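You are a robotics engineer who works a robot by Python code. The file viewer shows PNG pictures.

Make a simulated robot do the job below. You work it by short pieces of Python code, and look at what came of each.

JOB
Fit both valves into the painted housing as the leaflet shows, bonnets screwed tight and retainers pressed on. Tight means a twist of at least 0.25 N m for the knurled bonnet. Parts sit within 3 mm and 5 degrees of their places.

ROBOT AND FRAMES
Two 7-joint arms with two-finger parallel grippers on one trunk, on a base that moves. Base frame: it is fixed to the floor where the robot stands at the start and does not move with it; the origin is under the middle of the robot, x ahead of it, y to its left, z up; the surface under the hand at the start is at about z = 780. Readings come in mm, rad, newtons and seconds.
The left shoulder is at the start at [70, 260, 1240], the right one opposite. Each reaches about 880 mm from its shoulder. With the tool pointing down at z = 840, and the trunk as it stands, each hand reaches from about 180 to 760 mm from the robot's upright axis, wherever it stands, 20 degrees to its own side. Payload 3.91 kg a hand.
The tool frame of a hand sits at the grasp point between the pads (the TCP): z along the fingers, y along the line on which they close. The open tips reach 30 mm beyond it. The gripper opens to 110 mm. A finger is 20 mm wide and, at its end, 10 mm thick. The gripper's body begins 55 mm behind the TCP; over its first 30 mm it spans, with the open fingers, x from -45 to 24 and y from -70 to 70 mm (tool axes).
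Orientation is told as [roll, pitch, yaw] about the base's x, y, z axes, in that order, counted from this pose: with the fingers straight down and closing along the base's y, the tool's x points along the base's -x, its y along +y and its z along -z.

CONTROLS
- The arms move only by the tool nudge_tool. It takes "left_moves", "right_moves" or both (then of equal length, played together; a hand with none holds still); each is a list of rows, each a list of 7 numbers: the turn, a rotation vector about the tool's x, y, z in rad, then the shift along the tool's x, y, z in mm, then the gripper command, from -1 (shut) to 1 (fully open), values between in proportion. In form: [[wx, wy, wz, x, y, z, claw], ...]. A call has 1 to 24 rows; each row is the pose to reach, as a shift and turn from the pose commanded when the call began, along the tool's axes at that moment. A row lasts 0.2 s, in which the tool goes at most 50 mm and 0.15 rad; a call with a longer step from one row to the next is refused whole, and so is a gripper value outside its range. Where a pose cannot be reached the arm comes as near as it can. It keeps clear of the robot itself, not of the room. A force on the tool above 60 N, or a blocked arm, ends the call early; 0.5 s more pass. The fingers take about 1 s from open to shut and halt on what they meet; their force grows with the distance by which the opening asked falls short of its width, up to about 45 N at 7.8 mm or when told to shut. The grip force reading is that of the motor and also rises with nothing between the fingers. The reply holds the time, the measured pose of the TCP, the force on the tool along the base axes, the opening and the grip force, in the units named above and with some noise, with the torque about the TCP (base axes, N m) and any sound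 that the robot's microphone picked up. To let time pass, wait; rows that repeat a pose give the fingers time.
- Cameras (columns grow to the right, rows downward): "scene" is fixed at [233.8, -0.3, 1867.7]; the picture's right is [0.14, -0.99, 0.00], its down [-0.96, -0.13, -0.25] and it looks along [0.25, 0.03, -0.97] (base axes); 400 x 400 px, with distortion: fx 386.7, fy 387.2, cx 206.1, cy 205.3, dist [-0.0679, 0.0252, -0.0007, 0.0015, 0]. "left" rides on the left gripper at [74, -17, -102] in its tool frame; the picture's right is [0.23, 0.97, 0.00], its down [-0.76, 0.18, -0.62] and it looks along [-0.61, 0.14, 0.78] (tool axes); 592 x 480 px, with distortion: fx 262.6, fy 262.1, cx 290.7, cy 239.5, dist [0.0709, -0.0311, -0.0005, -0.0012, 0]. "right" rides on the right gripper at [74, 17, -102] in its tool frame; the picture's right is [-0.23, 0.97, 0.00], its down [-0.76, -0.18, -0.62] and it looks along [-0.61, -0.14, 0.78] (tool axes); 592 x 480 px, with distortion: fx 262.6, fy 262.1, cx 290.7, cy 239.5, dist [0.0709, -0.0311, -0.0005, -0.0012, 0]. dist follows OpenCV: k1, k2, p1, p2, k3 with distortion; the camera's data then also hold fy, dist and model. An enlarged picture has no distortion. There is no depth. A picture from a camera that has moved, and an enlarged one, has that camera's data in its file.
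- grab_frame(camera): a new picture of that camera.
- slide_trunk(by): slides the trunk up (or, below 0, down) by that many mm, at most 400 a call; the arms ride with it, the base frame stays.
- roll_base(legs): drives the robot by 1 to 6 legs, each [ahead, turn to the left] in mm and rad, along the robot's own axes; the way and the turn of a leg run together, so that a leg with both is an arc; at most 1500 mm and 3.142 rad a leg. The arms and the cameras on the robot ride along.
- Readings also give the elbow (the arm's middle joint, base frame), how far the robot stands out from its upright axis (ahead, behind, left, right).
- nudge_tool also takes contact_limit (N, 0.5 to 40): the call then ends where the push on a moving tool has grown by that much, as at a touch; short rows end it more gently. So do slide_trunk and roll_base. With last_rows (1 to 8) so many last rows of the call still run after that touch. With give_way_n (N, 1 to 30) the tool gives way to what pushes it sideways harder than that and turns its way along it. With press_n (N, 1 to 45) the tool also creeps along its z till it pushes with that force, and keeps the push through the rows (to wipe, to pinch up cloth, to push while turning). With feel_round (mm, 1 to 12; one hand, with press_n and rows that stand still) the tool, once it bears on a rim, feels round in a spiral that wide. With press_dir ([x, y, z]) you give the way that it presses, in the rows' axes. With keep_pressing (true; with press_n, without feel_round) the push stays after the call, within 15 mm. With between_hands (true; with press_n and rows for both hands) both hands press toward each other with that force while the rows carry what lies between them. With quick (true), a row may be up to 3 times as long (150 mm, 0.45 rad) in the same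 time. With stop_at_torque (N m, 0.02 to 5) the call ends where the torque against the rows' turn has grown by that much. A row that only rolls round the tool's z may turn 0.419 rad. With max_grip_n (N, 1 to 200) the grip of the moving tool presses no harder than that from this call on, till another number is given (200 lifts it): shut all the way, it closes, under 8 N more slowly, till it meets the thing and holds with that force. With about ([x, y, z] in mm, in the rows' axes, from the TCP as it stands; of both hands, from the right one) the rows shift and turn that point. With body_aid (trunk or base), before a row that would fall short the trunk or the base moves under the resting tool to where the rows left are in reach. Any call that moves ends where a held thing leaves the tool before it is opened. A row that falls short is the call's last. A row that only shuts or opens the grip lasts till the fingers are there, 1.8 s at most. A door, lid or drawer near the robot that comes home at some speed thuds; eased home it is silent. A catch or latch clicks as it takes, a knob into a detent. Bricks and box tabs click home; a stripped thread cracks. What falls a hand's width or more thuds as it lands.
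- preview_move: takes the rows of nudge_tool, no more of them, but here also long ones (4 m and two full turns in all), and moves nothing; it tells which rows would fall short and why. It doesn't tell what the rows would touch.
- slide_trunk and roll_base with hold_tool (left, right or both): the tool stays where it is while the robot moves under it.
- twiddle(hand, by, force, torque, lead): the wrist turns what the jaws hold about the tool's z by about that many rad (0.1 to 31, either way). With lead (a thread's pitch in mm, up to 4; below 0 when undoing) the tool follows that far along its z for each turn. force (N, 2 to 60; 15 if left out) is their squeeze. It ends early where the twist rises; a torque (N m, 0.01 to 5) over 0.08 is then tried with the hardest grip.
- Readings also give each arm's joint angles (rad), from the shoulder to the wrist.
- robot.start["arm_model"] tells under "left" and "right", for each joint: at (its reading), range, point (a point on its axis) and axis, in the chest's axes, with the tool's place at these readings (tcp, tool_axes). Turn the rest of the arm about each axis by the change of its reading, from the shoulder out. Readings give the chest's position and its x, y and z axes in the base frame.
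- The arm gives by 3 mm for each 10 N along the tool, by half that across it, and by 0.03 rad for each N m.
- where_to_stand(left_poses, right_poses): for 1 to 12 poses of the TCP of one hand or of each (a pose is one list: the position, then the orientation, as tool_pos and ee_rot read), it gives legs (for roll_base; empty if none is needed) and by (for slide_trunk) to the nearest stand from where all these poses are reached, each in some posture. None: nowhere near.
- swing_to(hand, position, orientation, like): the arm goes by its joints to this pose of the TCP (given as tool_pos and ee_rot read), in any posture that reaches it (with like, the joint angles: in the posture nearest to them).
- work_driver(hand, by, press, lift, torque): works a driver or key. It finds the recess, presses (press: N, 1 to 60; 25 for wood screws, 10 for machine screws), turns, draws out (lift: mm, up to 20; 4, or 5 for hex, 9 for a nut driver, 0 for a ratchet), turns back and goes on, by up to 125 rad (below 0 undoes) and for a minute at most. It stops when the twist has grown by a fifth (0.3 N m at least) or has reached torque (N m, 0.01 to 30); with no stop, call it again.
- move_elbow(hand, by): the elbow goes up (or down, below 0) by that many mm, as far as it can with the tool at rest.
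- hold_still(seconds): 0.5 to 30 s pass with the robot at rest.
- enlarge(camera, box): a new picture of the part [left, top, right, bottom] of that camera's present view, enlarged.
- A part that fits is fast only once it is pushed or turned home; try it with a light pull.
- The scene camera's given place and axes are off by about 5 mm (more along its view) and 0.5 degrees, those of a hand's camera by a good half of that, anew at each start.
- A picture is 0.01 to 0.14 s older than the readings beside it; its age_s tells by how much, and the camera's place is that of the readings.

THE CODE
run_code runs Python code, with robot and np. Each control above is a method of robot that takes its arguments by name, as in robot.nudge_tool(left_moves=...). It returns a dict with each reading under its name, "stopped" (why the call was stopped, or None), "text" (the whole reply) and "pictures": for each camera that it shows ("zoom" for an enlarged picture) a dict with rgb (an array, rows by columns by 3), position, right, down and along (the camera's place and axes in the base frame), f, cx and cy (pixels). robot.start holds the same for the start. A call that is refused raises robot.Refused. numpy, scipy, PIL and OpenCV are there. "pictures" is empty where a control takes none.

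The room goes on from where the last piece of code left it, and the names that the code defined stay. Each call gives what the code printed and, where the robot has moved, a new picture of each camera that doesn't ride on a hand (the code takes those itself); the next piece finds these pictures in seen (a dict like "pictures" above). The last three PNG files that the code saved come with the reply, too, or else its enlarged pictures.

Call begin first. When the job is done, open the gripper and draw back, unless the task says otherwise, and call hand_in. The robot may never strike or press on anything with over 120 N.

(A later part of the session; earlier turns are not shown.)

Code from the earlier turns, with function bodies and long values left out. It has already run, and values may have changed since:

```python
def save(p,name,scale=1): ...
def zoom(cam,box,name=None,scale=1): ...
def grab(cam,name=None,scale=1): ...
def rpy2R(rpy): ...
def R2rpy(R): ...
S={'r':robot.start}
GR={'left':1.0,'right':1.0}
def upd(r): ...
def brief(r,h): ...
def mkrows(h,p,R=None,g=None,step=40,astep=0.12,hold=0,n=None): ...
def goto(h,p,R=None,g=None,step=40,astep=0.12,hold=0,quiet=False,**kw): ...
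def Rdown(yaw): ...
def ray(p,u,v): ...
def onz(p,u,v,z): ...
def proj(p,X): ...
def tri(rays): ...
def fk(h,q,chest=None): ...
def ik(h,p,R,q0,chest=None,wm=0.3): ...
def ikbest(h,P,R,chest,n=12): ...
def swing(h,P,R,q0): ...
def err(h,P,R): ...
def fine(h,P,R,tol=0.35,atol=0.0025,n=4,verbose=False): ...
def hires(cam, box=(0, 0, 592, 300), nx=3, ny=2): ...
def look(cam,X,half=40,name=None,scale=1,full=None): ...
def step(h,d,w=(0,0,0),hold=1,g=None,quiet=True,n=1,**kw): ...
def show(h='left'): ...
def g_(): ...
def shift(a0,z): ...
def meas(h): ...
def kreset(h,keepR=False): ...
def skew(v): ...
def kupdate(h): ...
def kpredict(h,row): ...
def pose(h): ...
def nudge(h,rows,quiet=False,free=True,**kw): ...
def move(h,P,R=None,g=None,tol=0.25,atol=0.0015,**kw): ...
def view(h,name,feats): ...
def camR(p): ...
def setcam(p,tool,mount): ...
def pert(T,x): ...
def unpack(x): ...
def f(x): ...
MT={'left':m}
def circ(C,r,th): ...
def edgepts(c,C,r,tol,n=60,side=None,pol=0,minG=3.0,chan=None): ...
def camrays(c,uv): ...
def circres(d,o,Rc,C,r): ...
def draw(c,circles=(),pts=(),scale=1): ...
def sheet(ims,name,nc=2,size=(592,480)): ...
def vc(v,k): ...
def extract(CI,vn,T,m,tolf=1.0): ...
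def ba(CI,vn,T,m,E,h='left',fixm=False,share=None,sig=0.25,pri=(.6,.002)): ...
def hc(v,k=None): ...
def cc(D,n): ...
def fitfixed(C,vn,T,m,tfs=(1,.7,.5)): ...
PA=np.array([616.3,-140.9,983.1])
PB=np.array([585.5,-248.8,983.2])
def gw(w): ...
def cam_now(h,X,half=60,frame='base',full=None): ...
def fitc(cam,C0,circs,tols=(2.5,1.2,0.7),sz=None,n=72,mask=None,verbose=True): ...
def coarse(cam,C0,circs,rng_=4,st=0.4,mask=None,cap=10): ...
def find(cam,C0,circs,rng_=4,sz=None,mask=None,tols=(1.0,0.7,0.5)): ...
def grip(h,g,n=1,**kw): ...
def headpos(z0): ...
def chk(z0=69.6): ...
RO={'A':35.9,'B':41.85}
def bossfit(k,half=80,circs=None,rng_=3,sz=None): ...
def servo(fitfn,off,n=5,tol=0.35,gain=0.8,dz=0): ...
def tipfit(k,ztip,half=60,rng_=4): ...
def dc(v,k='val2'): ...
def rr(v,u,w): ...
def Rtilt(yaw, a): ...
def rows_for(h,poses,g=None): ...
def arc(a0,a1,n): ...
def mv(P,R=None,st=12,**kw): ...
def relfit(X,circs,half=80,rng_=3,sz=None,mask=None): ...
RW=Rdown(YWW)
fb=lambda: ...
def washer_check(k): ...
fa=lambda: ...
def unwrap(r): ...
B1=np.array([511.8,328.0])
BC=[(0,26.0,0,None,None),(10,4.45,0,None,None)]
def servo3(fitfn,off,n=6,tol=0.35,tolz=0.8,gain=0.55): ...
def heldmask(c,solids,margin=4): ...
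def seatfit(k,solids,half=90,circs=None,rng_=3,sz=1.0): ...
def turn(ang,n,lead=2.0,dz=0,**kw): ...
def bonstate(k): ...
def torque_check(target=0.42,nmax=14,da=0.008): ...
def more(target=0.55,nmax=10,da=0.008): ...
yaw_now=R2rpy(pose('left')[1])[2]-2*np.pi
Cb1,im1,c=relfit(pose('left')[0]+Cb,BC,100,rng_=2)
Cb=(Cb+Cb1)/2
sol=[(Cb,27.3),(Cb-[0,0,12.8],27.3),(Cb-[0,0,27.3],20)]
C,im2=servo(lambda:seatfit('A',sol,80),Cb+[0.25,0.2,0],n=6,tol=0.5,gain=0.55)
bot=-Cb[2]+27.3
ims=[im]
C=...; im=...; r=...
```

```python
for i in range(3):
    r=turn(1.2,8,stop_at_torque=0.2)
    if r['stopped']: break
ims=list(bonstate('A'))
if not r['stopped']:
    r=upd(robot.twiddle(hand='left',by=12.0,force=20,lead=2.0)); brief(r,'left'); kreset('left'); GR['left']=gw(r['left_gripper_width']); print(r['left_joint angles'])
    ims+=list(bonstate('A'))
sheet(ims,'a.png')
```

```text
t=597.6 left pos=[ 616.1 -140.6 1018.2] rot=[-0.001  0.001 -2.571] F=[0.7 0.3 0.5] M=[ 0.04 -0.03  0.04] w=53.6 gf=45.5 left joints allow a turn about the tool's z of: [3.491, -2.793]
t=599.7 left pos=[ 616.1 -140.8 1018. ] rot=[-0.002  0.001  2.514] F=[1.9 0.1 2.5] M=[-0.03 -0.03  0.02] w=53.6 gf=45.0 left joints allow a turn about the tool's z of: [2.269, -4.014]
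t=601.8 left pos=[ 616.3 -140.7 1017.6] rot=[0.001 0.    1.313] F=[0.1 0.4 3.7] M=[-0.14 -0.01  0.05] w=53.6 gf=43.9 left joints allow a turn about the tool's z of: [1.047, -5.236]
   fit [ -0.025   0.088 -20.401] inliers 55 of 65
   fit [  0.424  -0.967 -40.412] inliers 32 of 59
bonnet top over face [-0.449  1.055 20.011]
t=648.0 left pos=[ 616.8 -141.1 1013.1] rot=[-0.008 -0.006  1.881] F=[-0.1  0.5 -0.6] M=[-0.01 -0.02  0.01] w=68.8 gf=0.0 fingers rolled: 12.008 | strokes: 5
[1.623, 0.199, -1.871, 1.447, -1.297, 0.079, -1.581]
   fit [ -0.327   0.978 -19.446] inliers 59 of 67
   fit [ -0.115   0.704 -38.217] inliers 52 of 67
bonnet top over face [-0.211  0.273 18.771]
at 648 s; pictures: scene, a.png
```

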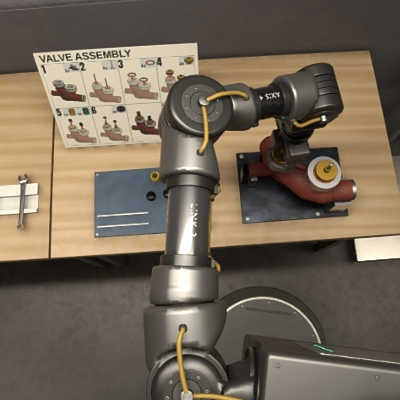

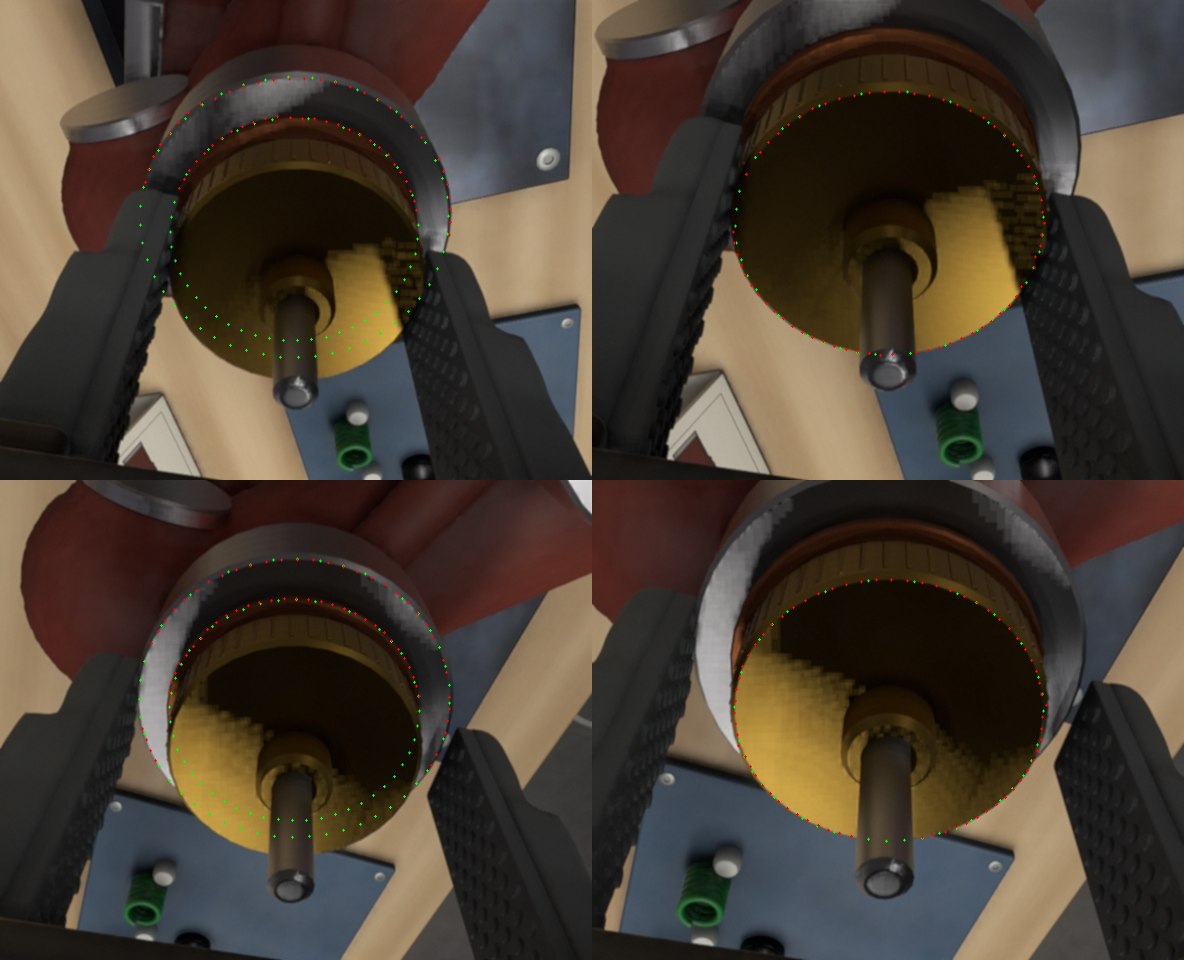

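```python
r=upd(robot.twiddle(hand='left',by=14.0,force=20,lead=2.0,torque=0.45)); brief(r,'left'); kreset('left'); GR['left']=gw(r['left_gripper_width']); print(r['left_joint angles'])
ims=list(bonstate('A')); sheet(ims,'a.png')
if r['stopped']:
    tot=torque_check(0.4,8)
    if S['r']['left_moment'][2]<0.42: more(0.42,4)
```

```text
t=684.5 left pos=[ 615.6 -141.6 1011.6] rot=[ 0.001 -0.01   0.996] F=[0.7 0.6 0.4] M=[-0.02  0.   -0.04] w=68.8 gf=0.0 STOP: the twist at the wrist rose to the torque asked for fingers rolled: 7.295 | strokes: 4 | stopped: the twist at the wrist rose to the torque asked for
[1.669, 0.185, -1.972, 1.468, -1.204, 0.129, -2.431]
   fit [  0.319   0.845 -18.924] inliers 50 of 62
   fit [  0.213   0.667 -35.707] inliers 39 of 63
bonnet top over face [ 0.106  0.178 16.783]
t=686.2 left pos=[ 615.5 -141.4 1011.5] rot=[ 0.001 -0.007  0.999] F=[-0.8  0.9  0.1] M=[-0.1  -0.07  0.07] w=52.4 gf=44.9 left joints allow a turn about the tool's z of: [0.873, -5.411]
0.008 1.0 [0.31 0.4  0.29] [ 1.  -0.6  0.2] None False
0.016 0.999 [-0.36 -0.41  0.54] [-2.3  0.4  1.1] None False
t=689.1 left pos=[ 615.5 -141.4 1011.4] rot=[ 0.002 -0.006  0.995] F=[-0.2 -0.6  0.7] M=[0.33 0.38 0.41] w=52.4 gf=44.3 
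0 0.992 0.49 [-0.36 -0.47  0.43] [-0.9  0.2  0. ] 52.4 None False
at 691 s; pictures: scene, a.png
```

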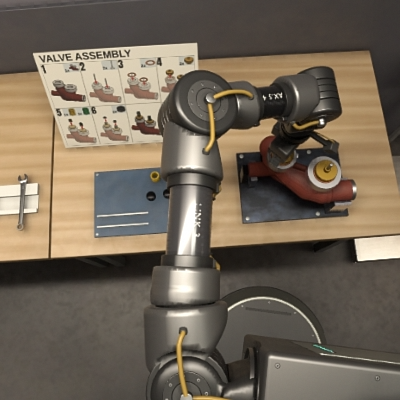

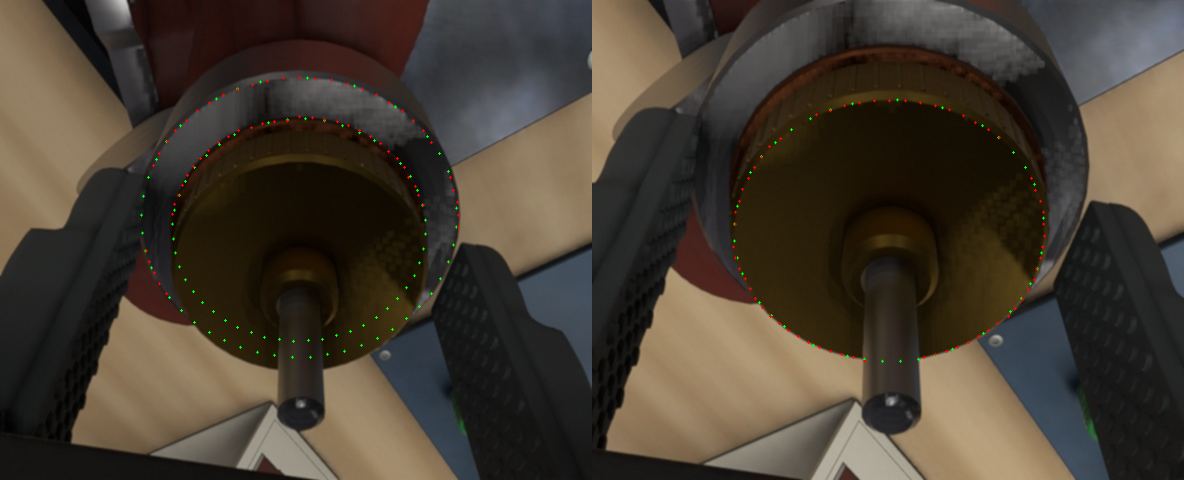

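```python
nudge('left',[[0,0,-0.008,0,0,0,-1]]*2,free=False)
grip('left',gw(68),n=2); kreset('left')
step('left',[0,0,80],n=5,quiet=False)
mv([600,-100,1110],Rdown(-3.3),st=30)
mv([560,50,1100],RW,st=35); print(S['r']['left_joint angles'])
RR=Rtilt(np.radians(40),np.radians(-38)); PR=np.array([480,-330,1025.])
print(RR[:,2],PR+RR@[72,17,-98])
for m_,q in ikbest('right',PR,RR,None,10)[:4]: print(round(m_,2),q,fk('right',q)[2][3:6].round().tolist())
```

```text
t=691.3 left pos=[ 615.6 -141.4 1011.4] rot=[ 0.003 -0.006  0.992] F=[ 0.1 -0.5  0. ] M=[0.31 0.37 0.3 ] w=52.4 gf=44.4 left joints allow a turn about the tool's z of: [0.873, -5.411]
t=692.1 left pos=[ 615.8 -141.5 1011.3] rot=[ 0.001 -0.008  0.983] F=[0.3 0.4 0.2] M=[ 0.01  0.   -0.03] w=68.2 gf=0.0 left joints allow a turn about the tool's z of: [0.873, -5.411]
t=693.8 left pos=[ 615.5 -142.8 1090.4] rot=[ 0.001 -0.008  0.983] F=[ 0.3  0.4 -0.8] M=[0.01 0.02 0.01] w=68.2 gf=0.1 left joints allow a turn about the tool's z of: [0.698, -5.411]
est [ 599.919 -100.168 1109.854] [-0.    -0.001  2.984] t=697.6 left pos=[ 599.8 -100.4 1109.6] rot=[ 0.    -0.002  2.986] F=[ 0.3 -0.4 -0.1] M=[ 0.   -0.02 -0.01] w=68.2 gf=0.0 left joints allow a turn about the tool's z of: [2.793, -3.316]
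est [ 560.   50. 1100.] [ 0.    0.   -1.37] t=702.1 left pos=[ 560.4   50.2 1098.7] rot=[-0.004 -0.003 -1.369] F=[-0.6  0.1 -0.6] M=[-0.03 -0.01 -0.01] w=68.2 gf=0.1 left joints allow a turn about the tool's z of: [4.363, -1.571]
[1.944, 0.7, -2.056, 1.901, -1.253, 0.195, 1.361]
[ 0.472  0.396 -0.788] [ 379.391 -392.229 1057.897]
0.14 [ 0.255  0.178 -0.823  2.371  0.816 -1.824 -0.536] [[245.0, -559.0, 973.0], [336.0, -401.0, 1120.0], [390.0, -405.0, 1175.0]]
0.14 [ 1.562  0.389 -1.977  2.372 -0.957 -0.906  2.62 ] [[490.0, -632.0, 1317.0], [419.0, -421.0, 1245.0], [390.0, -405.0, 1175.0]]
0.14 [ 1.562  0.389 -1.977  2.372 -0.957 -0.906  2.62 ] [[490.0, -632.0, 1317.0], [419.0, -421.0, 1245.0], [390.0, -405.0, 1175.0]]
0.14 [ 1.562  0.389 -1.977  2.372 -0.957 -0.906  2.62 ] [[490.0, -632.0, 1317.0], [419.0, -421.0, 1245.0], [390.0, -405.0, 1175.0]]
at 702 s; pictures: scene
```

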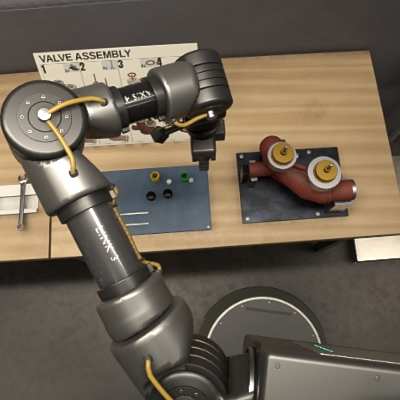

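```python
RR=Rtilt(np.radians(55),np.radians(-38)); PR=np.array([490,-385,1020.])
qg=[1.562,0.389,-1.977,2.372,-0.957,-0.906,2.62]
print(ik('right',PR,RR,np.array(qg),wm=1.0))
r=swing('right',PR+[0,-20,200],RR,qg); kreset('right')
print(robot.preview_move(right_moves=[[float(x) for x in r_] for r_ in mkrows('right',PR,RR)])['text'])
move('right',PR,RR,step=25,contact_limit=10)
MT['right']=(np.array([74.,17,-102]),np.array([[-0.227,0.974,0],[-0.761,-0.178,-0.624],[-0.607,-0.142,0.782]]).T)
fr=grab('right')
za=look('right',PA+[0,0,25],50,full=fr); zb=look('right',PB+[0,0,25],60,full=fr)
sheet([fr['rgb'],zb['rgb'],za['rgb']],'a.png')
```

```text
(array([ 1.256,  0.788, -1.589,  2.322, -0.865, -0.605,  1.824]), np.float64(0.005199748086634201), np.float64(0.19103766323654892))
ik [ 2.042  0.825 -1.741  2.474 -0.931 -0.108  2.317] 0.010426989107723203 0.03925955235227896
t=708.7 right pos=[ 490.4 -404.1 1220.4] rot=[ 0.005 -0.665  0.957] F=[-0.5  0.1  0. ] M=[ 0.01 -0.02  0.02] w=110.1 gf=0.1 
[2.049, 0.833, -1.745, 2.473, -0.927, -0.103, 2.314] [377.2, -771.3, 1454.1]
every row is in reach
est [ 490. -385. 1020.] [-0.    -0.663  0.96 ] t=718.5 right pos=[ 489.1 -385.6 1018.5] rot=[ 0.003 -0.666  0.958] F=[-0.2  0.5 -0.1] M=[-0.02  0.   -0.02] w=110.1 gf=0.1 right joints allow a turn about the tool's z of: [1.047, -4.712]
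at 719 s; pictures: scene, a.png
```

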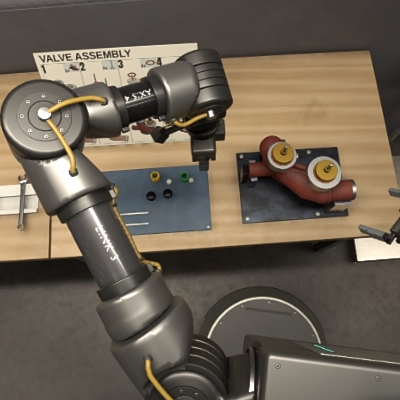

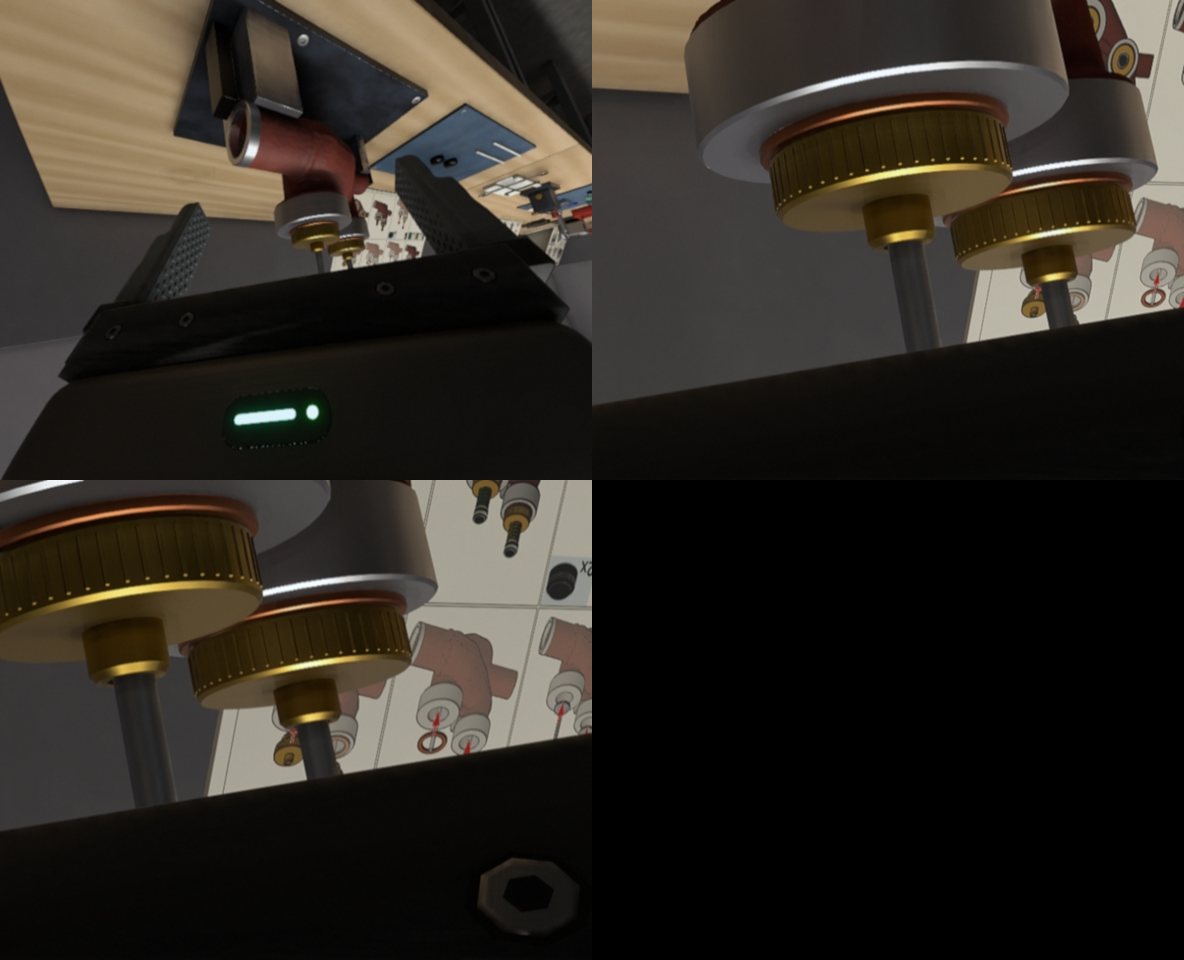

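```python
RR=Rtilt(np.radians(48),np.radians(-50)); PR=np.array([465,-365,1035.])
print(robot.preview_move(right_moves=[[float(x) for x in r_] for r_ in mkrows('right',PR,RR)])['text'])
move('right',PR,RR,step=15,contact_limit=10)
def side(name=None):
    fr=grab('right'); out=[look('right',P_+[0,0,32],h_,full=fr) for P_,h_ in ((PA,45),(PB,55))]
    return [np.ascontiguousarray(z['rgb'][::-1,::-1]) for z in out]
ims=side()
z5=zoom('scene',[55,104,93,142]); z7=zoom('scene',[128,104,168,144])
sheet(ims,'a.png'); sheet([z5['rgb'],z7['rgb']],'b.png',size=(600,600))
```

```text
every row is in reach
est [ 465. -365. 1035.] [-0.    -0.873  0.838] t=721.1 right pos=[ 464.7 -364.4 1034.8] rot=[-0.004 -0.872  0.844] F=[ 0.6 -0.4  0. ] M=[-0.02  0.02  0.  ] w=110.1 gf=0.0 right joints allow a turn about the tool's z of: [1.396, -4.712]
at 721 s; pictures: scene, a.png, b.png
```

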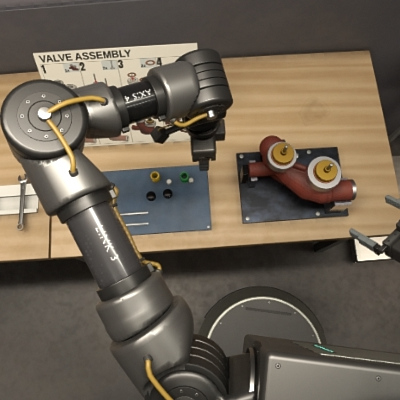

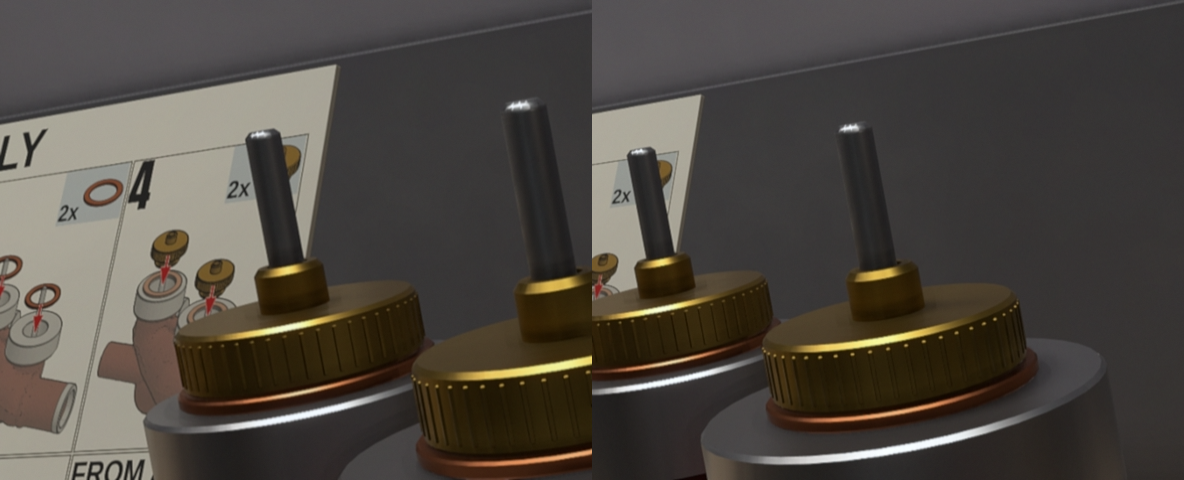

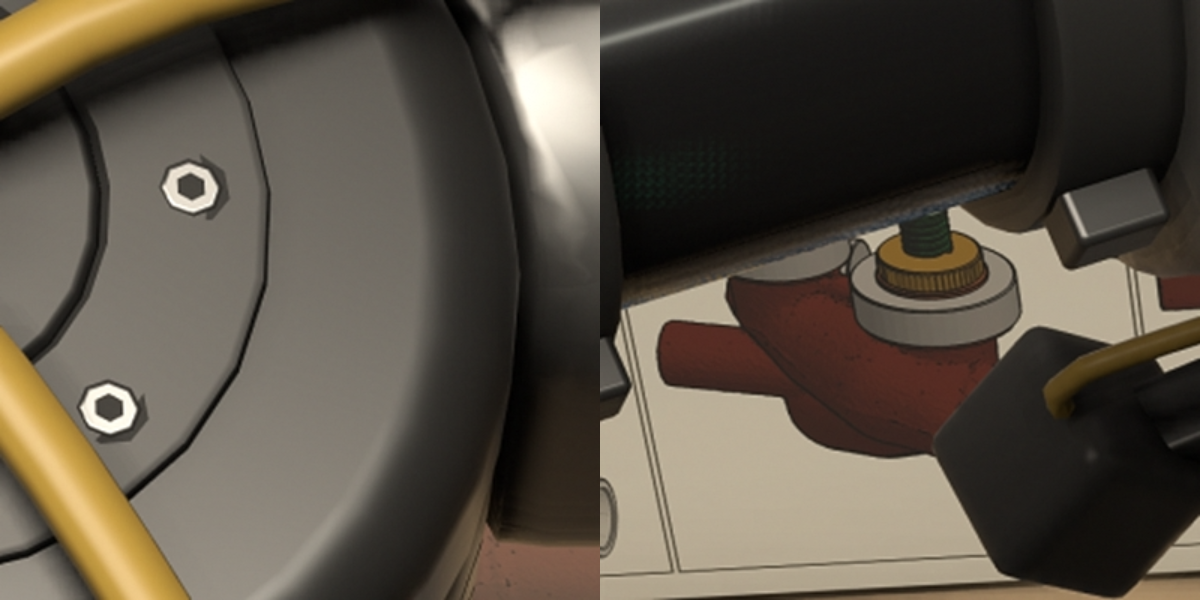

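```python
SG=np.array([581.7,111.9]); SY=np.array([571.9,196.9])
GCH=[-.4,.8,-.4]; YCH=[.5,.5,-.7]
def SC(ch): return [(0,12.35,-1,ch,1),(0,8.9,0,None,None)]
move('left',[*SG,1000],RW,g=gw(38))
mv([*SG,868],RW,st=30)
Cs,im,c=relfit([*SG,816.3],SC(GCH),60,rng_=3,sz=0.5)
step('left',[Cs[0],Cs[1],-38],n=6,quiet=False,contact_limit=4)
Cs,im1,c=relfit([*SG,816.3],SC(GCH),70,rng_=3,sz=0.5)
sheet([im,im1],'a.png')
```

```text
est [ 581.7  111.9 1000. ] [ 0.    0.   -1.37] t=723.3 left pos=[ 582.6  112.6 1000.8] rot=[ 0.002  0.003 -1.372] F=[-0.7  0.   0. ] M=[-0.02  0.05 -0.03] w=38.2 gf=0.0 left joints allow a turn about the tool's z of: [4.189, -1.92]
est [581.7 111.9 868. ] [ 0.    0.   -1.37] t=725.9 left pos=[582.5 112.  867.2] rot=[ 0.002 -0.003 -1.373] F=[-0.2  0.6 -0.2] M=[-0.01  0.01  0.01] w=38.2 gf=0.1 left joints allow a turn about the tool's z of: [4.189, -2.269]
   fit [  0.503  -0.018 -51.525] inliers 47 of 86
t=727.8 left pos=[579.7 110.5 830.1] rot=[ 0.002 -0.005 -1.373] F=[ 0.7  0.2 -0.5] M=[ 0.04  0.02 -0.01] w=38.2 gf=0.1 left joints allow a turn about the tool's z of: [4.189, -2.269]
   fit [  1.558   1.421 -13.711] inliers 43 of 72
at 728 s; pictures: scene, a.png
```

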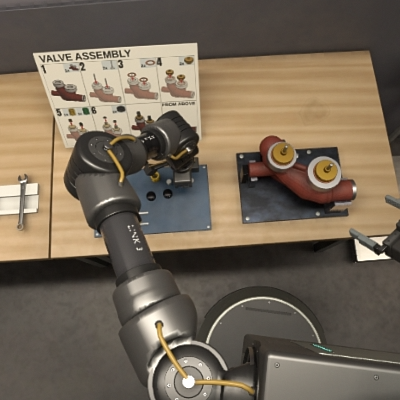

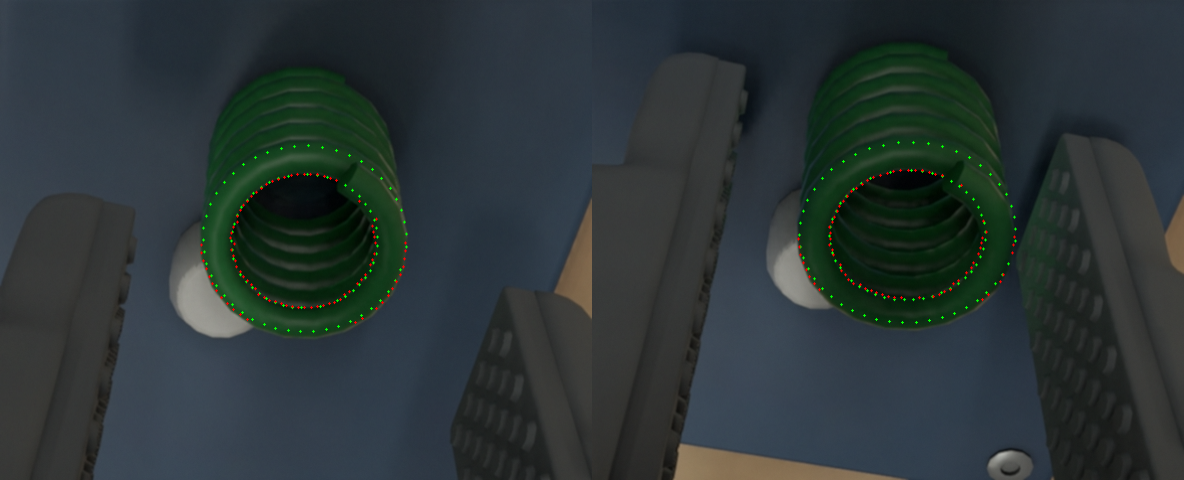

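```python
step('left',[1.1,0.7,0])
Cs,im1,c=relfit([*SG,816.3],SC(GCH),70,rng_=3,sz=0.5)
grip('left',-1,n=2)
step('left',[0,0,25],n=5,quiet=False)
r=upd(robot.hold_still(seconds=1)); brief(r,'left')
mv([585,30,880],RW)
tz=-(830-786.3)
def sprfit(ch,ztop):
    return relfit(pose('left')[0]+[0,0,ztop],[(0,12.5,-1,ch,1),(-27.5,12.5,-1,ch,-1),(0,8.9,0,None,None)],60,rng_=3,sz=0.5)
Cs,im2,c=sprfit(GCH,-14.2)
sheet([im1,im2],'a.png')
```

```text
fit [ -1.987  -2.695 -13.526] inliers 23 of 46
t=729.3 left pos=[581.6 112.1 829.6] rot=[ 0.002 -0.005 -1.373] F=[ 0.2 -0.3 -0.5] M=[ 0.01  0.02 -0.03] w=24.2 gf=45.2 left joints allow a turn about the tool's z of: [4.014, -2.269]
t=730.8 left pos=[582.4 112.  854.4] rot=[ 0.002 -0.005 -1.373] F=[0.1 0.  0.9] M=[-0.02  0.01  0.  ] w=24.2 gf=45.0 left joints allow a turn about the tool's z of: [4.189, -2.269]
t=731.8 left pos=[582.2 112.1 854.2] rot=[ 0.002 -0.005 -1.373] F=[ 0.7 -0.3 -0.4] M=[-0.03  0.02  0.01] w=24.2 gf=45.0 
est [584.88   29.947 880.137] [ 0.   -0.   -1.37] t=733.8 left pos=[584.3  29.7 880.8] rot=[ 0.002 -0.003 -1.373] F=[-1.1  0.   0.5] M=[ 0.02  0.02 -0.01] w=24.2 gf=44.7 left joints allow a turn about the tool's z of: [4.363, -1.92]
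   fit [  0.344  -0.974 -13.909] inliers 47 of 85
at 734 s; pictures: scene, a.png
```

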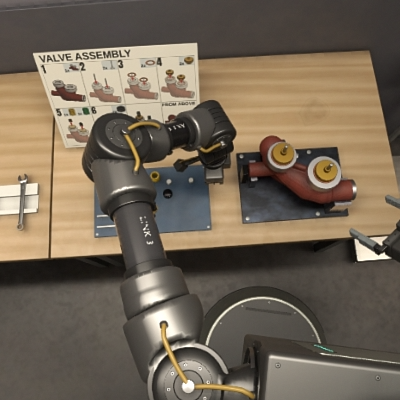

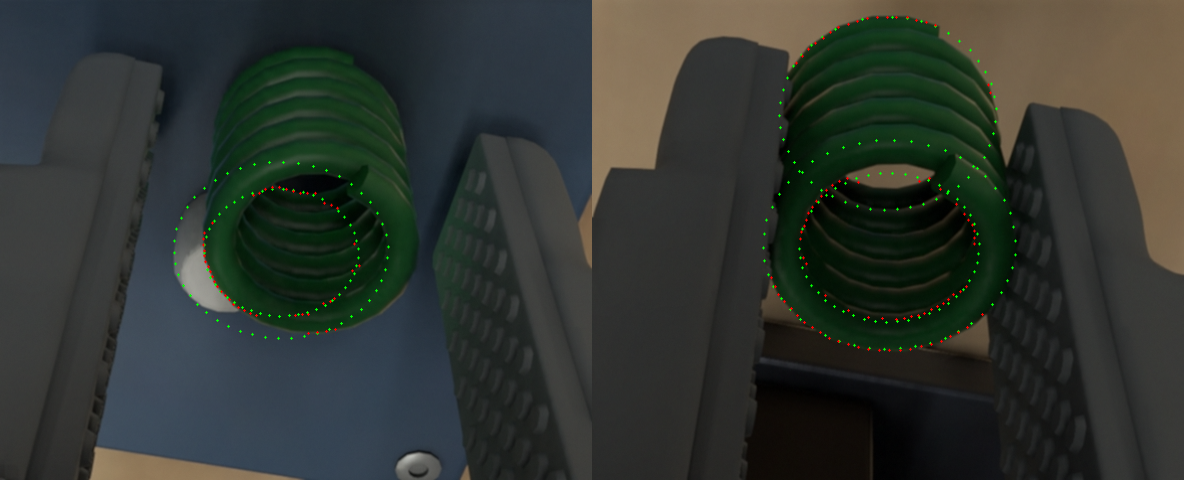

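```python
Cs=np.array([0.2,-0.7,-14.0]); sol=[(Cs,12.8),(Cs-[0,0,29],12.8)]
mv([560,10,1090],RW,st=12); mv([550,-190,1090],RW,st=15); mv([PB[0]-Cs[0],PB[1]-Cs[1],1082],RW,st=10)
def bonfit(k,sol,half=90): return seatfit(k,sol,half,circs=[(0,RO[k],0,None,None),(16.3,26.0,0,None,None)],rng_=3)
C,im=servo(lambda:bonfit('B',sol),Cs,n=3,tol=0.8,gain=0.6)
s0=side()[1]
r=step('left',[0,0,-33],n=16,hold=0,quiet=False,contact_limit=3)
C,im2=servo(lambda:bonfit('B',sol,100),Cs,n=5,tol=0.5,gain=0.55)
sheet([im,s0,im2,side()[1]],'a.png')
```

```text
est [ 560.   10. 1090.] [ 0.    0.   -1.37] t=738.3 left pos=[ 560.8    9.6 1089.1] rot=[-0.004  0.003 -1.371] F=[-0.2  0.5  0.1] M=[-0.01 -0.01  0.01] w=24.2 gf=45.5 left joints allow a turn about the tool's z of: [4.538, -1.571]
est [ 550. -190. 1090.] [ 0.    0.   -1.37] t=742.9 left pos=[ 550.3 -189.9 1089.4] rot=[-0.004  0.003 -1.371] F=[-0.3  0.3  0.1] M=[-0.02  0.01  0.03] w=24.2 gf=45.2 left joints allow a turn about the tool's z of: [5.061, -1.222]
est [ 585.478 -248.067 1082.027] [ 0.    -0.001 -1.37 ] t=744.8 left pos=[ 586.2 -248.  1081.8] rot=[ 0.004 -0.005 -1.37 ] F=[-0.3  0.1 -0.1] M=[-0.02  0.02  0.  ] w=24.2 gf=45.3 left joints allow a turn about the tool's z of: [5.061, -1.396]
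   fit [  -1.525   -1.045 -105.58 ] inliers 81 of 98
   servo err [-1.725 -0.345] z -105.58
   fit [  -0.73    -1.073 -105.219] inliers 79 of 99
   servo err [-0.93  -0.373] z -105.22
   fit [   0.118   -1.872 -105.974] inliers 79 of 97
   servo err [-0.082 -1.172] z -105.97
t=749.3 left pos=[ 585.4 -247.6 1047.9] rot=[ 0.004 -0.005 -1.37 ] F=[-0.2  0.6 -0.6] M=[-0.02  0.    0.  ] w=24.2 gf=45.2 left joints allow a turn about the tool's z of: [5.061, -1.396]
   fit [ -0.348  -1.645 -72.642] inliers 70 of 78
   servo err [-0.548 -0.945] z -72.64
   fit [ -0.514  -0.657 -72.711] inliers 64 of 78
   servo err [-0.714  0.043] z -72.71
   fit [  0.407  -0.973 -73.541] inliers 61 of 76
   servo err [ 0.207 -0.273] z -73.54
at 750 s; pictures: scene, a.png
```

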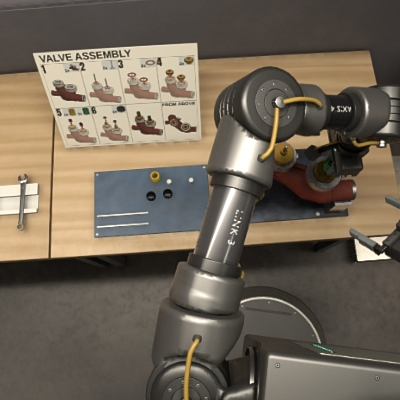

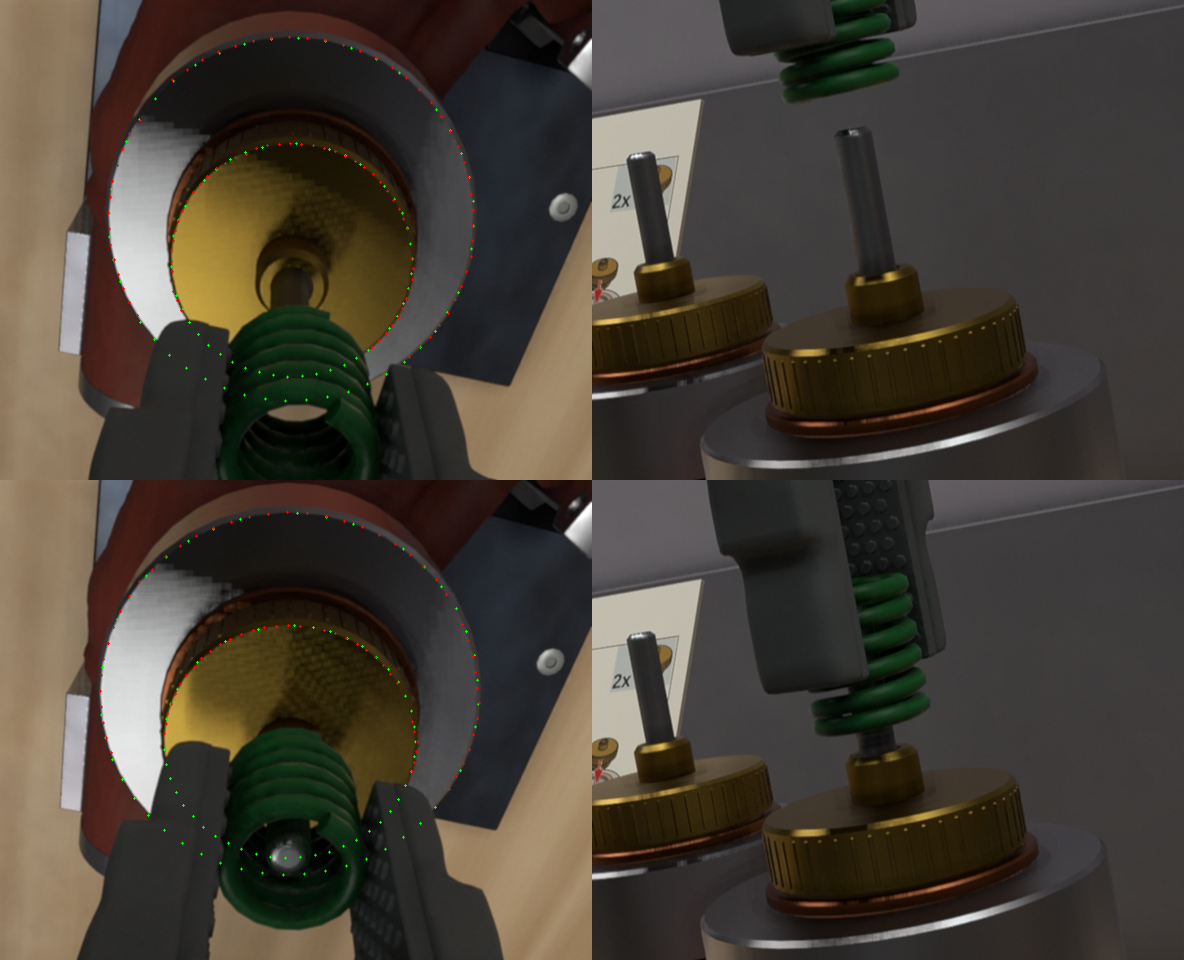

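```python
r=step('left',[0,0,-18],n=18,hold=0,quiet=False,contact_limit=3)
C,im,c=bonfit('B',sol,110); gap=-C[2]-16.3-43.5; print('gap under spring',gap)
s0=side()[1]
if gap<2:
    grip('left',gw(38),n=2); step('left',[0,0,50],n=5,quiet=False)
sheet([im,s0,cam_now('left',PB+[0,0,30],80)['rgb'],side()[1]],'a.png')
```

```text
t=754.2 left pos=[ 585.1 -246.9 1034.5] rot=[ 0.002 -0.005 -1.37 ] F=[0.2 0.9 0.3] M=[0.   0.01 0.  ] w=24.2 gf=45.1 STOP: stopped in row 17 (left hand): the force on the tool changed by as much as was asked; the commanded pose now lies on the row's line, as far along as the tool got left joints allow a turn about the tool's z of: [5.061, -1.396] | stopped in row 17 (left hand): the force on the tool changed by as much as was asked; the commanded pose now lies on the row's line, as far along as the tool got
   fit [  0.28   -1.182 -58.827] inliers 53 of 63
gap under spring -0.9726513379646349
t=755.2 left pos=[ 585.4 -245.7 1034.5] rot=[ 0.002 -0.005 -1.37 ] F=[ 0.5  0.2 -1.3] M=[ 0.    0.   -0.01] w=38.1 gf=0.1 left joints allow a turn about the tool's z of: [5.061, -1.396]
t=756.6 left pos=[ 583.1 -247.5 1086.3] rot=[ 0.004 -0.005 -1.37 ] F=[0.6 1.  0.7] M=[0.02 0.01 0.01] w=38.1 gf=0.1 left joints allow a turn about the tool's z of: [5.061, -1.396]
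at 757 s; pictures: scene, a.png
```

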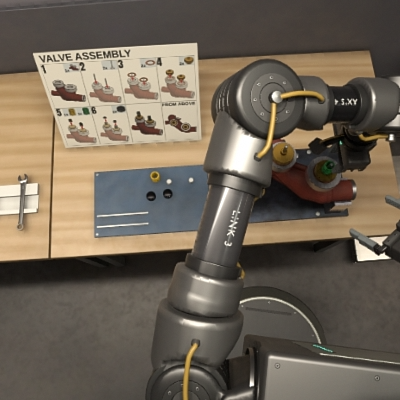

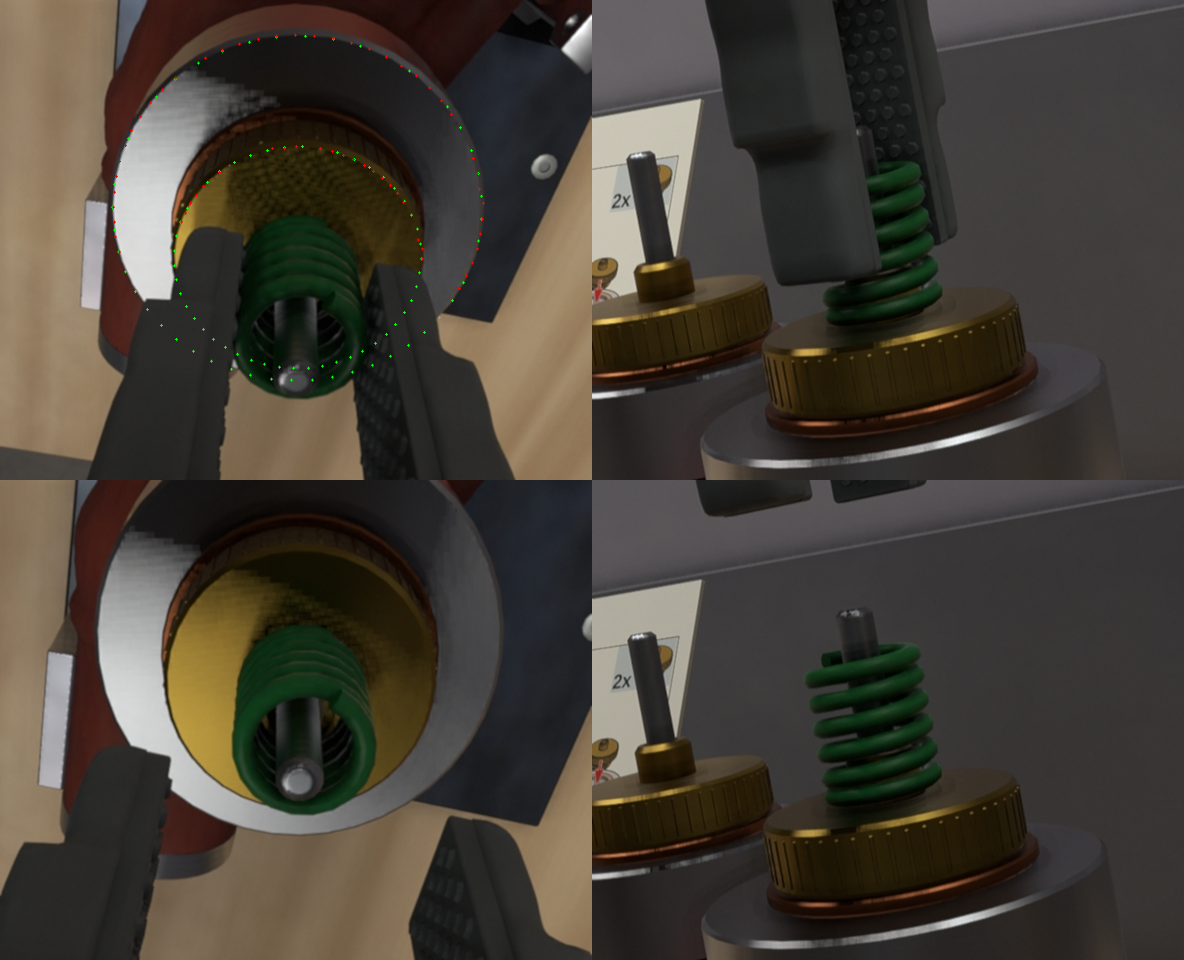

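```python
mv([560,-200,1110],RW,st=30)
move('left',[*SY,1030],RW,g=gw(38))
mv([*SY,868],RW,st=30)
def sprtray(X,ch,half): return relfit(X,[(0,12.5,-1,ch,1),(-27.5,12.5,-1,ch,-1),(0,8.9,0,None,None)],half,rng_=3,sz=0.5)
Cs,im,c=sprtray([*SY,815.8],YCH,60)
step('left',[Cs[0],Cs[1],-38],n=6,quiet=False,contact_limit=4)
Cs,im1=servo(lambda:sprtray(pose('left')[0]+[0,0,-14.2],YCH,70),np.zeros(2),n=3,tol=0.8,gain=0.6)
grip('left',-1,n=2)
step('left',[0,0,25],n=5,quiet=False)
r=upd(robot.hold_still(seconds=1)); brief(r,'left')
Cs1,im2,c=sprfit(YCH,-14.2)
mv([585,30,880],RW)
Cs2,im3,c=sprfit(YCH,-14.2)
sheet([im,im1,im2,im3],'a.png')
```

```text
est [ 560. -200. 1110.] [ 0.    0.   -1.37] t=758.1 left pos=[ 560.6 -201.5 1110.7] rot=[-0.002  0.003 -1.369] F=[-0.6 -0.7 -0.3] M=[-0.02 -0.03 -0.01] w=38.1 gf=0.0 left joints allow a turn about the tool's z of: [5.061, -1.222]
est [ 571.9  196.9 1030. ] [ 0.    0.   -1.37] t=761.2 left pos=[ 572.3  194.8 1030.2] rot=[-0.001  0.001 -1.37 ] F=[-0.2 -0.4 -0.8] M=[ 0.   -0.04  0.01] w=38.1 gf=0.2 left joints allow a turn about the tool's z of: [4.014, -2.094]
est [571.9 196.9 868. ] [ 0.    0.   -1.37] t=763.4 left pos=[571.1 198.  867.1] rot=[-0.003  0.003 -1.371] F=[ 0.3  0.1 -0.4] M=[ 0.01 -0.02  0.01] w=38.1 gf=0.0 left joints allow a turn about the tool's z of: [3.84, -2.443]
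   fit [  0.751  -2.054 -52.89 ] inliers 94 of 136
t=765.5 left pos=[571.3 194.8 829.1] rot=[-0.003  0.002 -1.371] F=[0.9 0.2 1. ] M=[0.   0.04 0.01] w=38.1 gf=0.0 left joints allow a turn about the tool's z of: [3.84, -2.443]
   fit [  1.923   0.205 -15.312] inliers 88 of 124
   servo err [1.923 0.205] z -15.31
   fit [  0.541   0.258 -15.849] inliers 86 of 122
   servo err [0.541 0.258] z -15.85
t=766.9 left pos=[572.7 193.9 827.3] rot=[-0.003  0.002 -1.371] F=[0.2 0.6 0. ] M=[-0.02 -0.01  0.  ] w=24.2 gf=45.2 left joints allow a turn about the tool's z of: [3.84, -2.443]
t=768.3 left pos=[573.2 194.8 855.8] rot=[-0.003  0.002 -1.371] F=[ 0.2  0.4 -0.2] M=[-0.02 -0.01  0.  ] w=24.2 gf=44.7 left joints allow a turn about the tool's z of: [3.84, -2.443]
t=769.3 left pos=[573.4 193.7 854. ] rot=[-0.003  0.002 -1.371] F=[0.2 0.3 0.7] M=[0.   0.01 0.03] w=24.2 gf=45.3 
   fit [  0.381   0.336 -15.408] inliers 74 of 101
est [585.  30. 880.] [ 0.    0.   -1.37] t=773.0 left pos=[586.4  28.8 880. ] rot=[-0.003  0.002 -1.371] F=[-0.4  0.3 -0.1] M=[0.   0.   0.01] w=24.2 gf=44.9 left joints allow a turn about the tool's z of: [4.363, -1.92]
   fit [  0.377   0.289 -15.38 ] inliers 60 of 81
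at 773 s; pictures: scene, a.png
```

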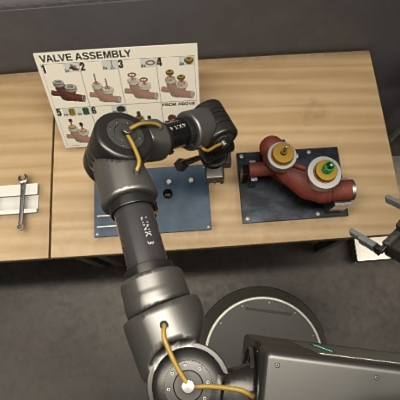

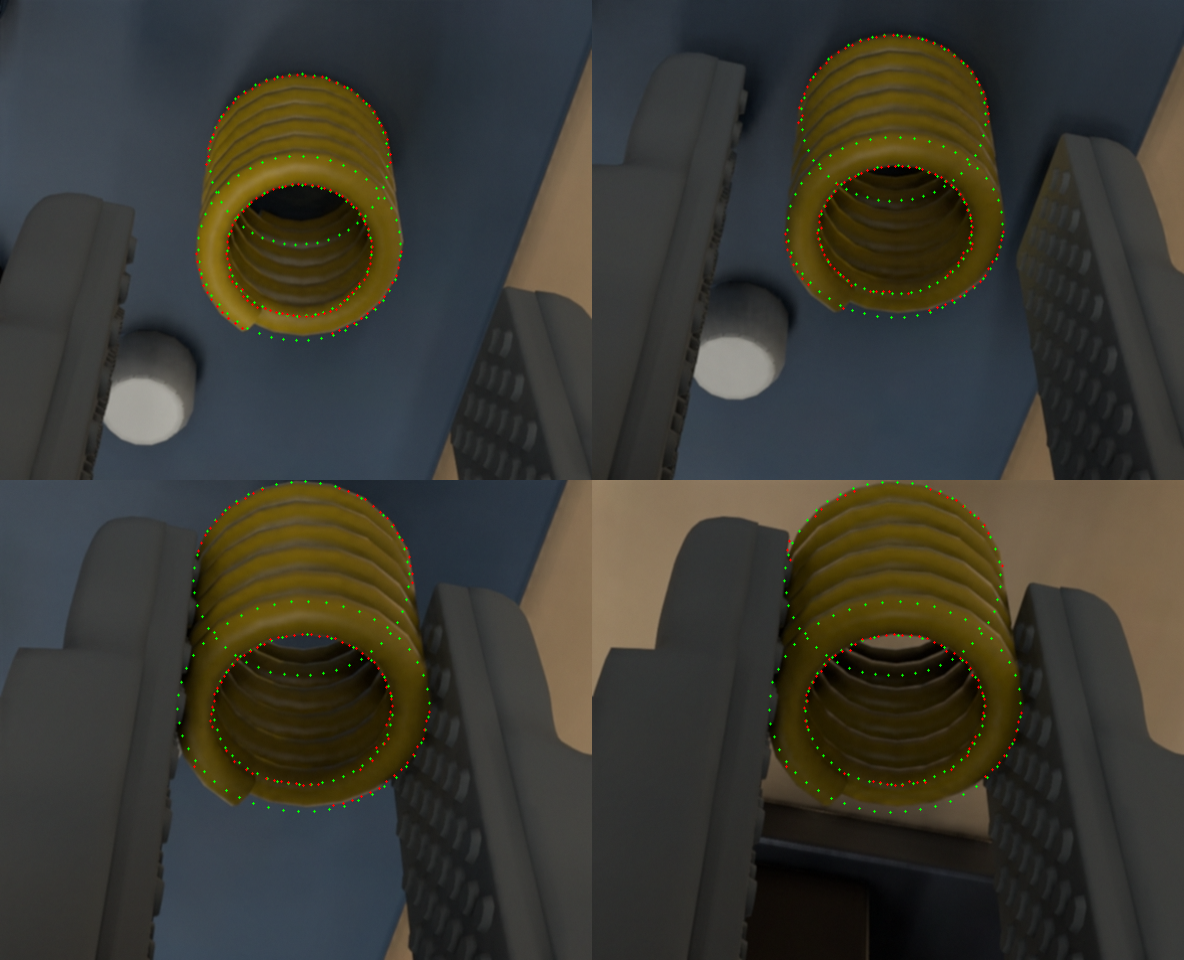

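```python
Cs=np.array([0.1,0.4,-15.0]); sol=[(Cs,12.8),(Cs-[0,0,29],12.8)]
mv([595,10,1090],RW,st=12); mv([PA[0],PA[1],1090],RW,st=15); mv([PA[0]-Cs[0],PA[1]-Cs[1],1082],RW,st=10)
C,im=servo(lambda:bonfit('A',sol,80),Cs,n=3,tol=0.8,gain=0.6)
r=step('left',[0,0,-33],n=16,hold=0,quiet=False,contact_limit=3); assert not r['stopped']
C,im2=servo(lambda:bonfit('A',sol,90),Cs,n=6,tol=0.5,gain=0.55)
r=step('left',[0,0,-19],n=19,hold=0,quiet=False,contact_limit=3)
C,im,c=bonfit('A',sol,100); gap=-C[2]-16.3-43; print('gap under spring',gap)
s0=side()[0]
if gap<2:
    grip('left',gw(38),n=2); step('left',[0,0,50],n=5,quiet=False)
sheet([im,s0,cam_now('left',PA+[0,0,30],80)['rgb'],side()[0]],'a.png')
```

```text
est [ 595.   10. 1090.] [ 0.    0.   -1.37] t=777.5 left pos=[ 594.3    9.5 1090.7] rot=[-0.002  0.002 -1.369] F=[ 0.9 -0.2  0. ] M=[ 0.02 -0.03 -0.01] w=24.2 gf=45.4 left joints allow a turn about the tool's z of: [4.363, -1.571]
est [ 616.3 -140.9 1090. ] [ 0.    0.   -1.37] t=781.0 left pos=[ 618.  -140.5 1090.7] rot=[ 0.     0.    -1.367] F=[ 0.5  0.5 -0.3] M=[ 0.01 -0.02  0.01] w=24.2 gf=45.0 left joints allow a turn about the tool's z of: [4.712, -1.396]
est [ 616.2 -141.3 1082. ] [ 0.    0.   -1.37] t=782.0 left pos=[ 617.5 -140.4 1083.3] rot=[ 0.     0.002 -1.367] F=[0.3 0.3 0.2] M=[ 0.    0.01 -0.02] w=24.2 gf=45.1 left joints allow a turn about the tool's z of: [4.712, -1.571]
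   fit [  -1.105   -0.226 -106.655] inliers 71 of 99
   servo err [-1.205 -0.626] z -106.65
   fit [  -0.498    0.108 -106.242] inliers 71 of 99
   servo err [-0.598 -0.292] z -106.24
t=786.2 left pos=[ 614.7 -141.4 1048.4] rot=[ 0.     0.002 -1.367] F=[-0.1 -0.3  0. ] M=[ 0.01 -0.03 -0.01] w=24.2 gf=44.8 left joints allow a turn about the tool's z of: [4.712, -1.571]
   fit [  0.163   1.223 -72.641] inliers 65 of 80
   servo err [0.063 0.823] z -72.64
   fit [  1.008   1.288 -72.469] inliers 65 of 80
   servo err [0.908 0.888] z -72.47
   fit [  0.708   0.238 -72.791] inliers 60 of 76
   servo err [ 0.608 -0.162] z -72.79
   fit [  0.583   0.273 -73.145] inliers 64 of 78
   servo err [ 0.483 -0.127] z -73.14
t=792.0 left pos=[ 615.8 -141.4 1033. ] rot=[ 0.     0.002 -1.367] F=[0.5 0.1 0.3] M=[ 0.03  0.04 -0.04] w=24.2 gf=45.1 STOP: stopped in row 17 (left hand): the force on the tool changed by as much as was asked; the commanded pose now lies on the row's line, as far along as the tool got left joints allow a turn about the tool's z of: [4.712, -1.571] | stopped in row 17 (left hand): the force on the tool changed by as much as was asked; the commanded pose now lies on the row's line, as far along as the tool got
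   fit [  0.      0.154 -58.349] inliers 59 of 71
gap under spring -0.9506374757396543
t=793.0 left pos=[ 616.  -141.6 1032.8] rot=[ 0.     0.002 -1.367] F=[-0.1  0.1 -0.4] M=[0. 0. 0.] w=38.3 gf=0.0 left joints allow a turn about the tool's z of: [4.712, -1.571]
t=794.4 left pos=[ 616.2 -140.7 1085.1] rot=[ 0.002  0.002 -1.367] F=[-0.1 -0.9  0.6] M=[-0.02 -0.02 -0.01] w=38.3 gf=0.2 left joints allow a turn about the tool's z of: [4.712, -1.571]
at 794 s; pictures: scene, a.png
```

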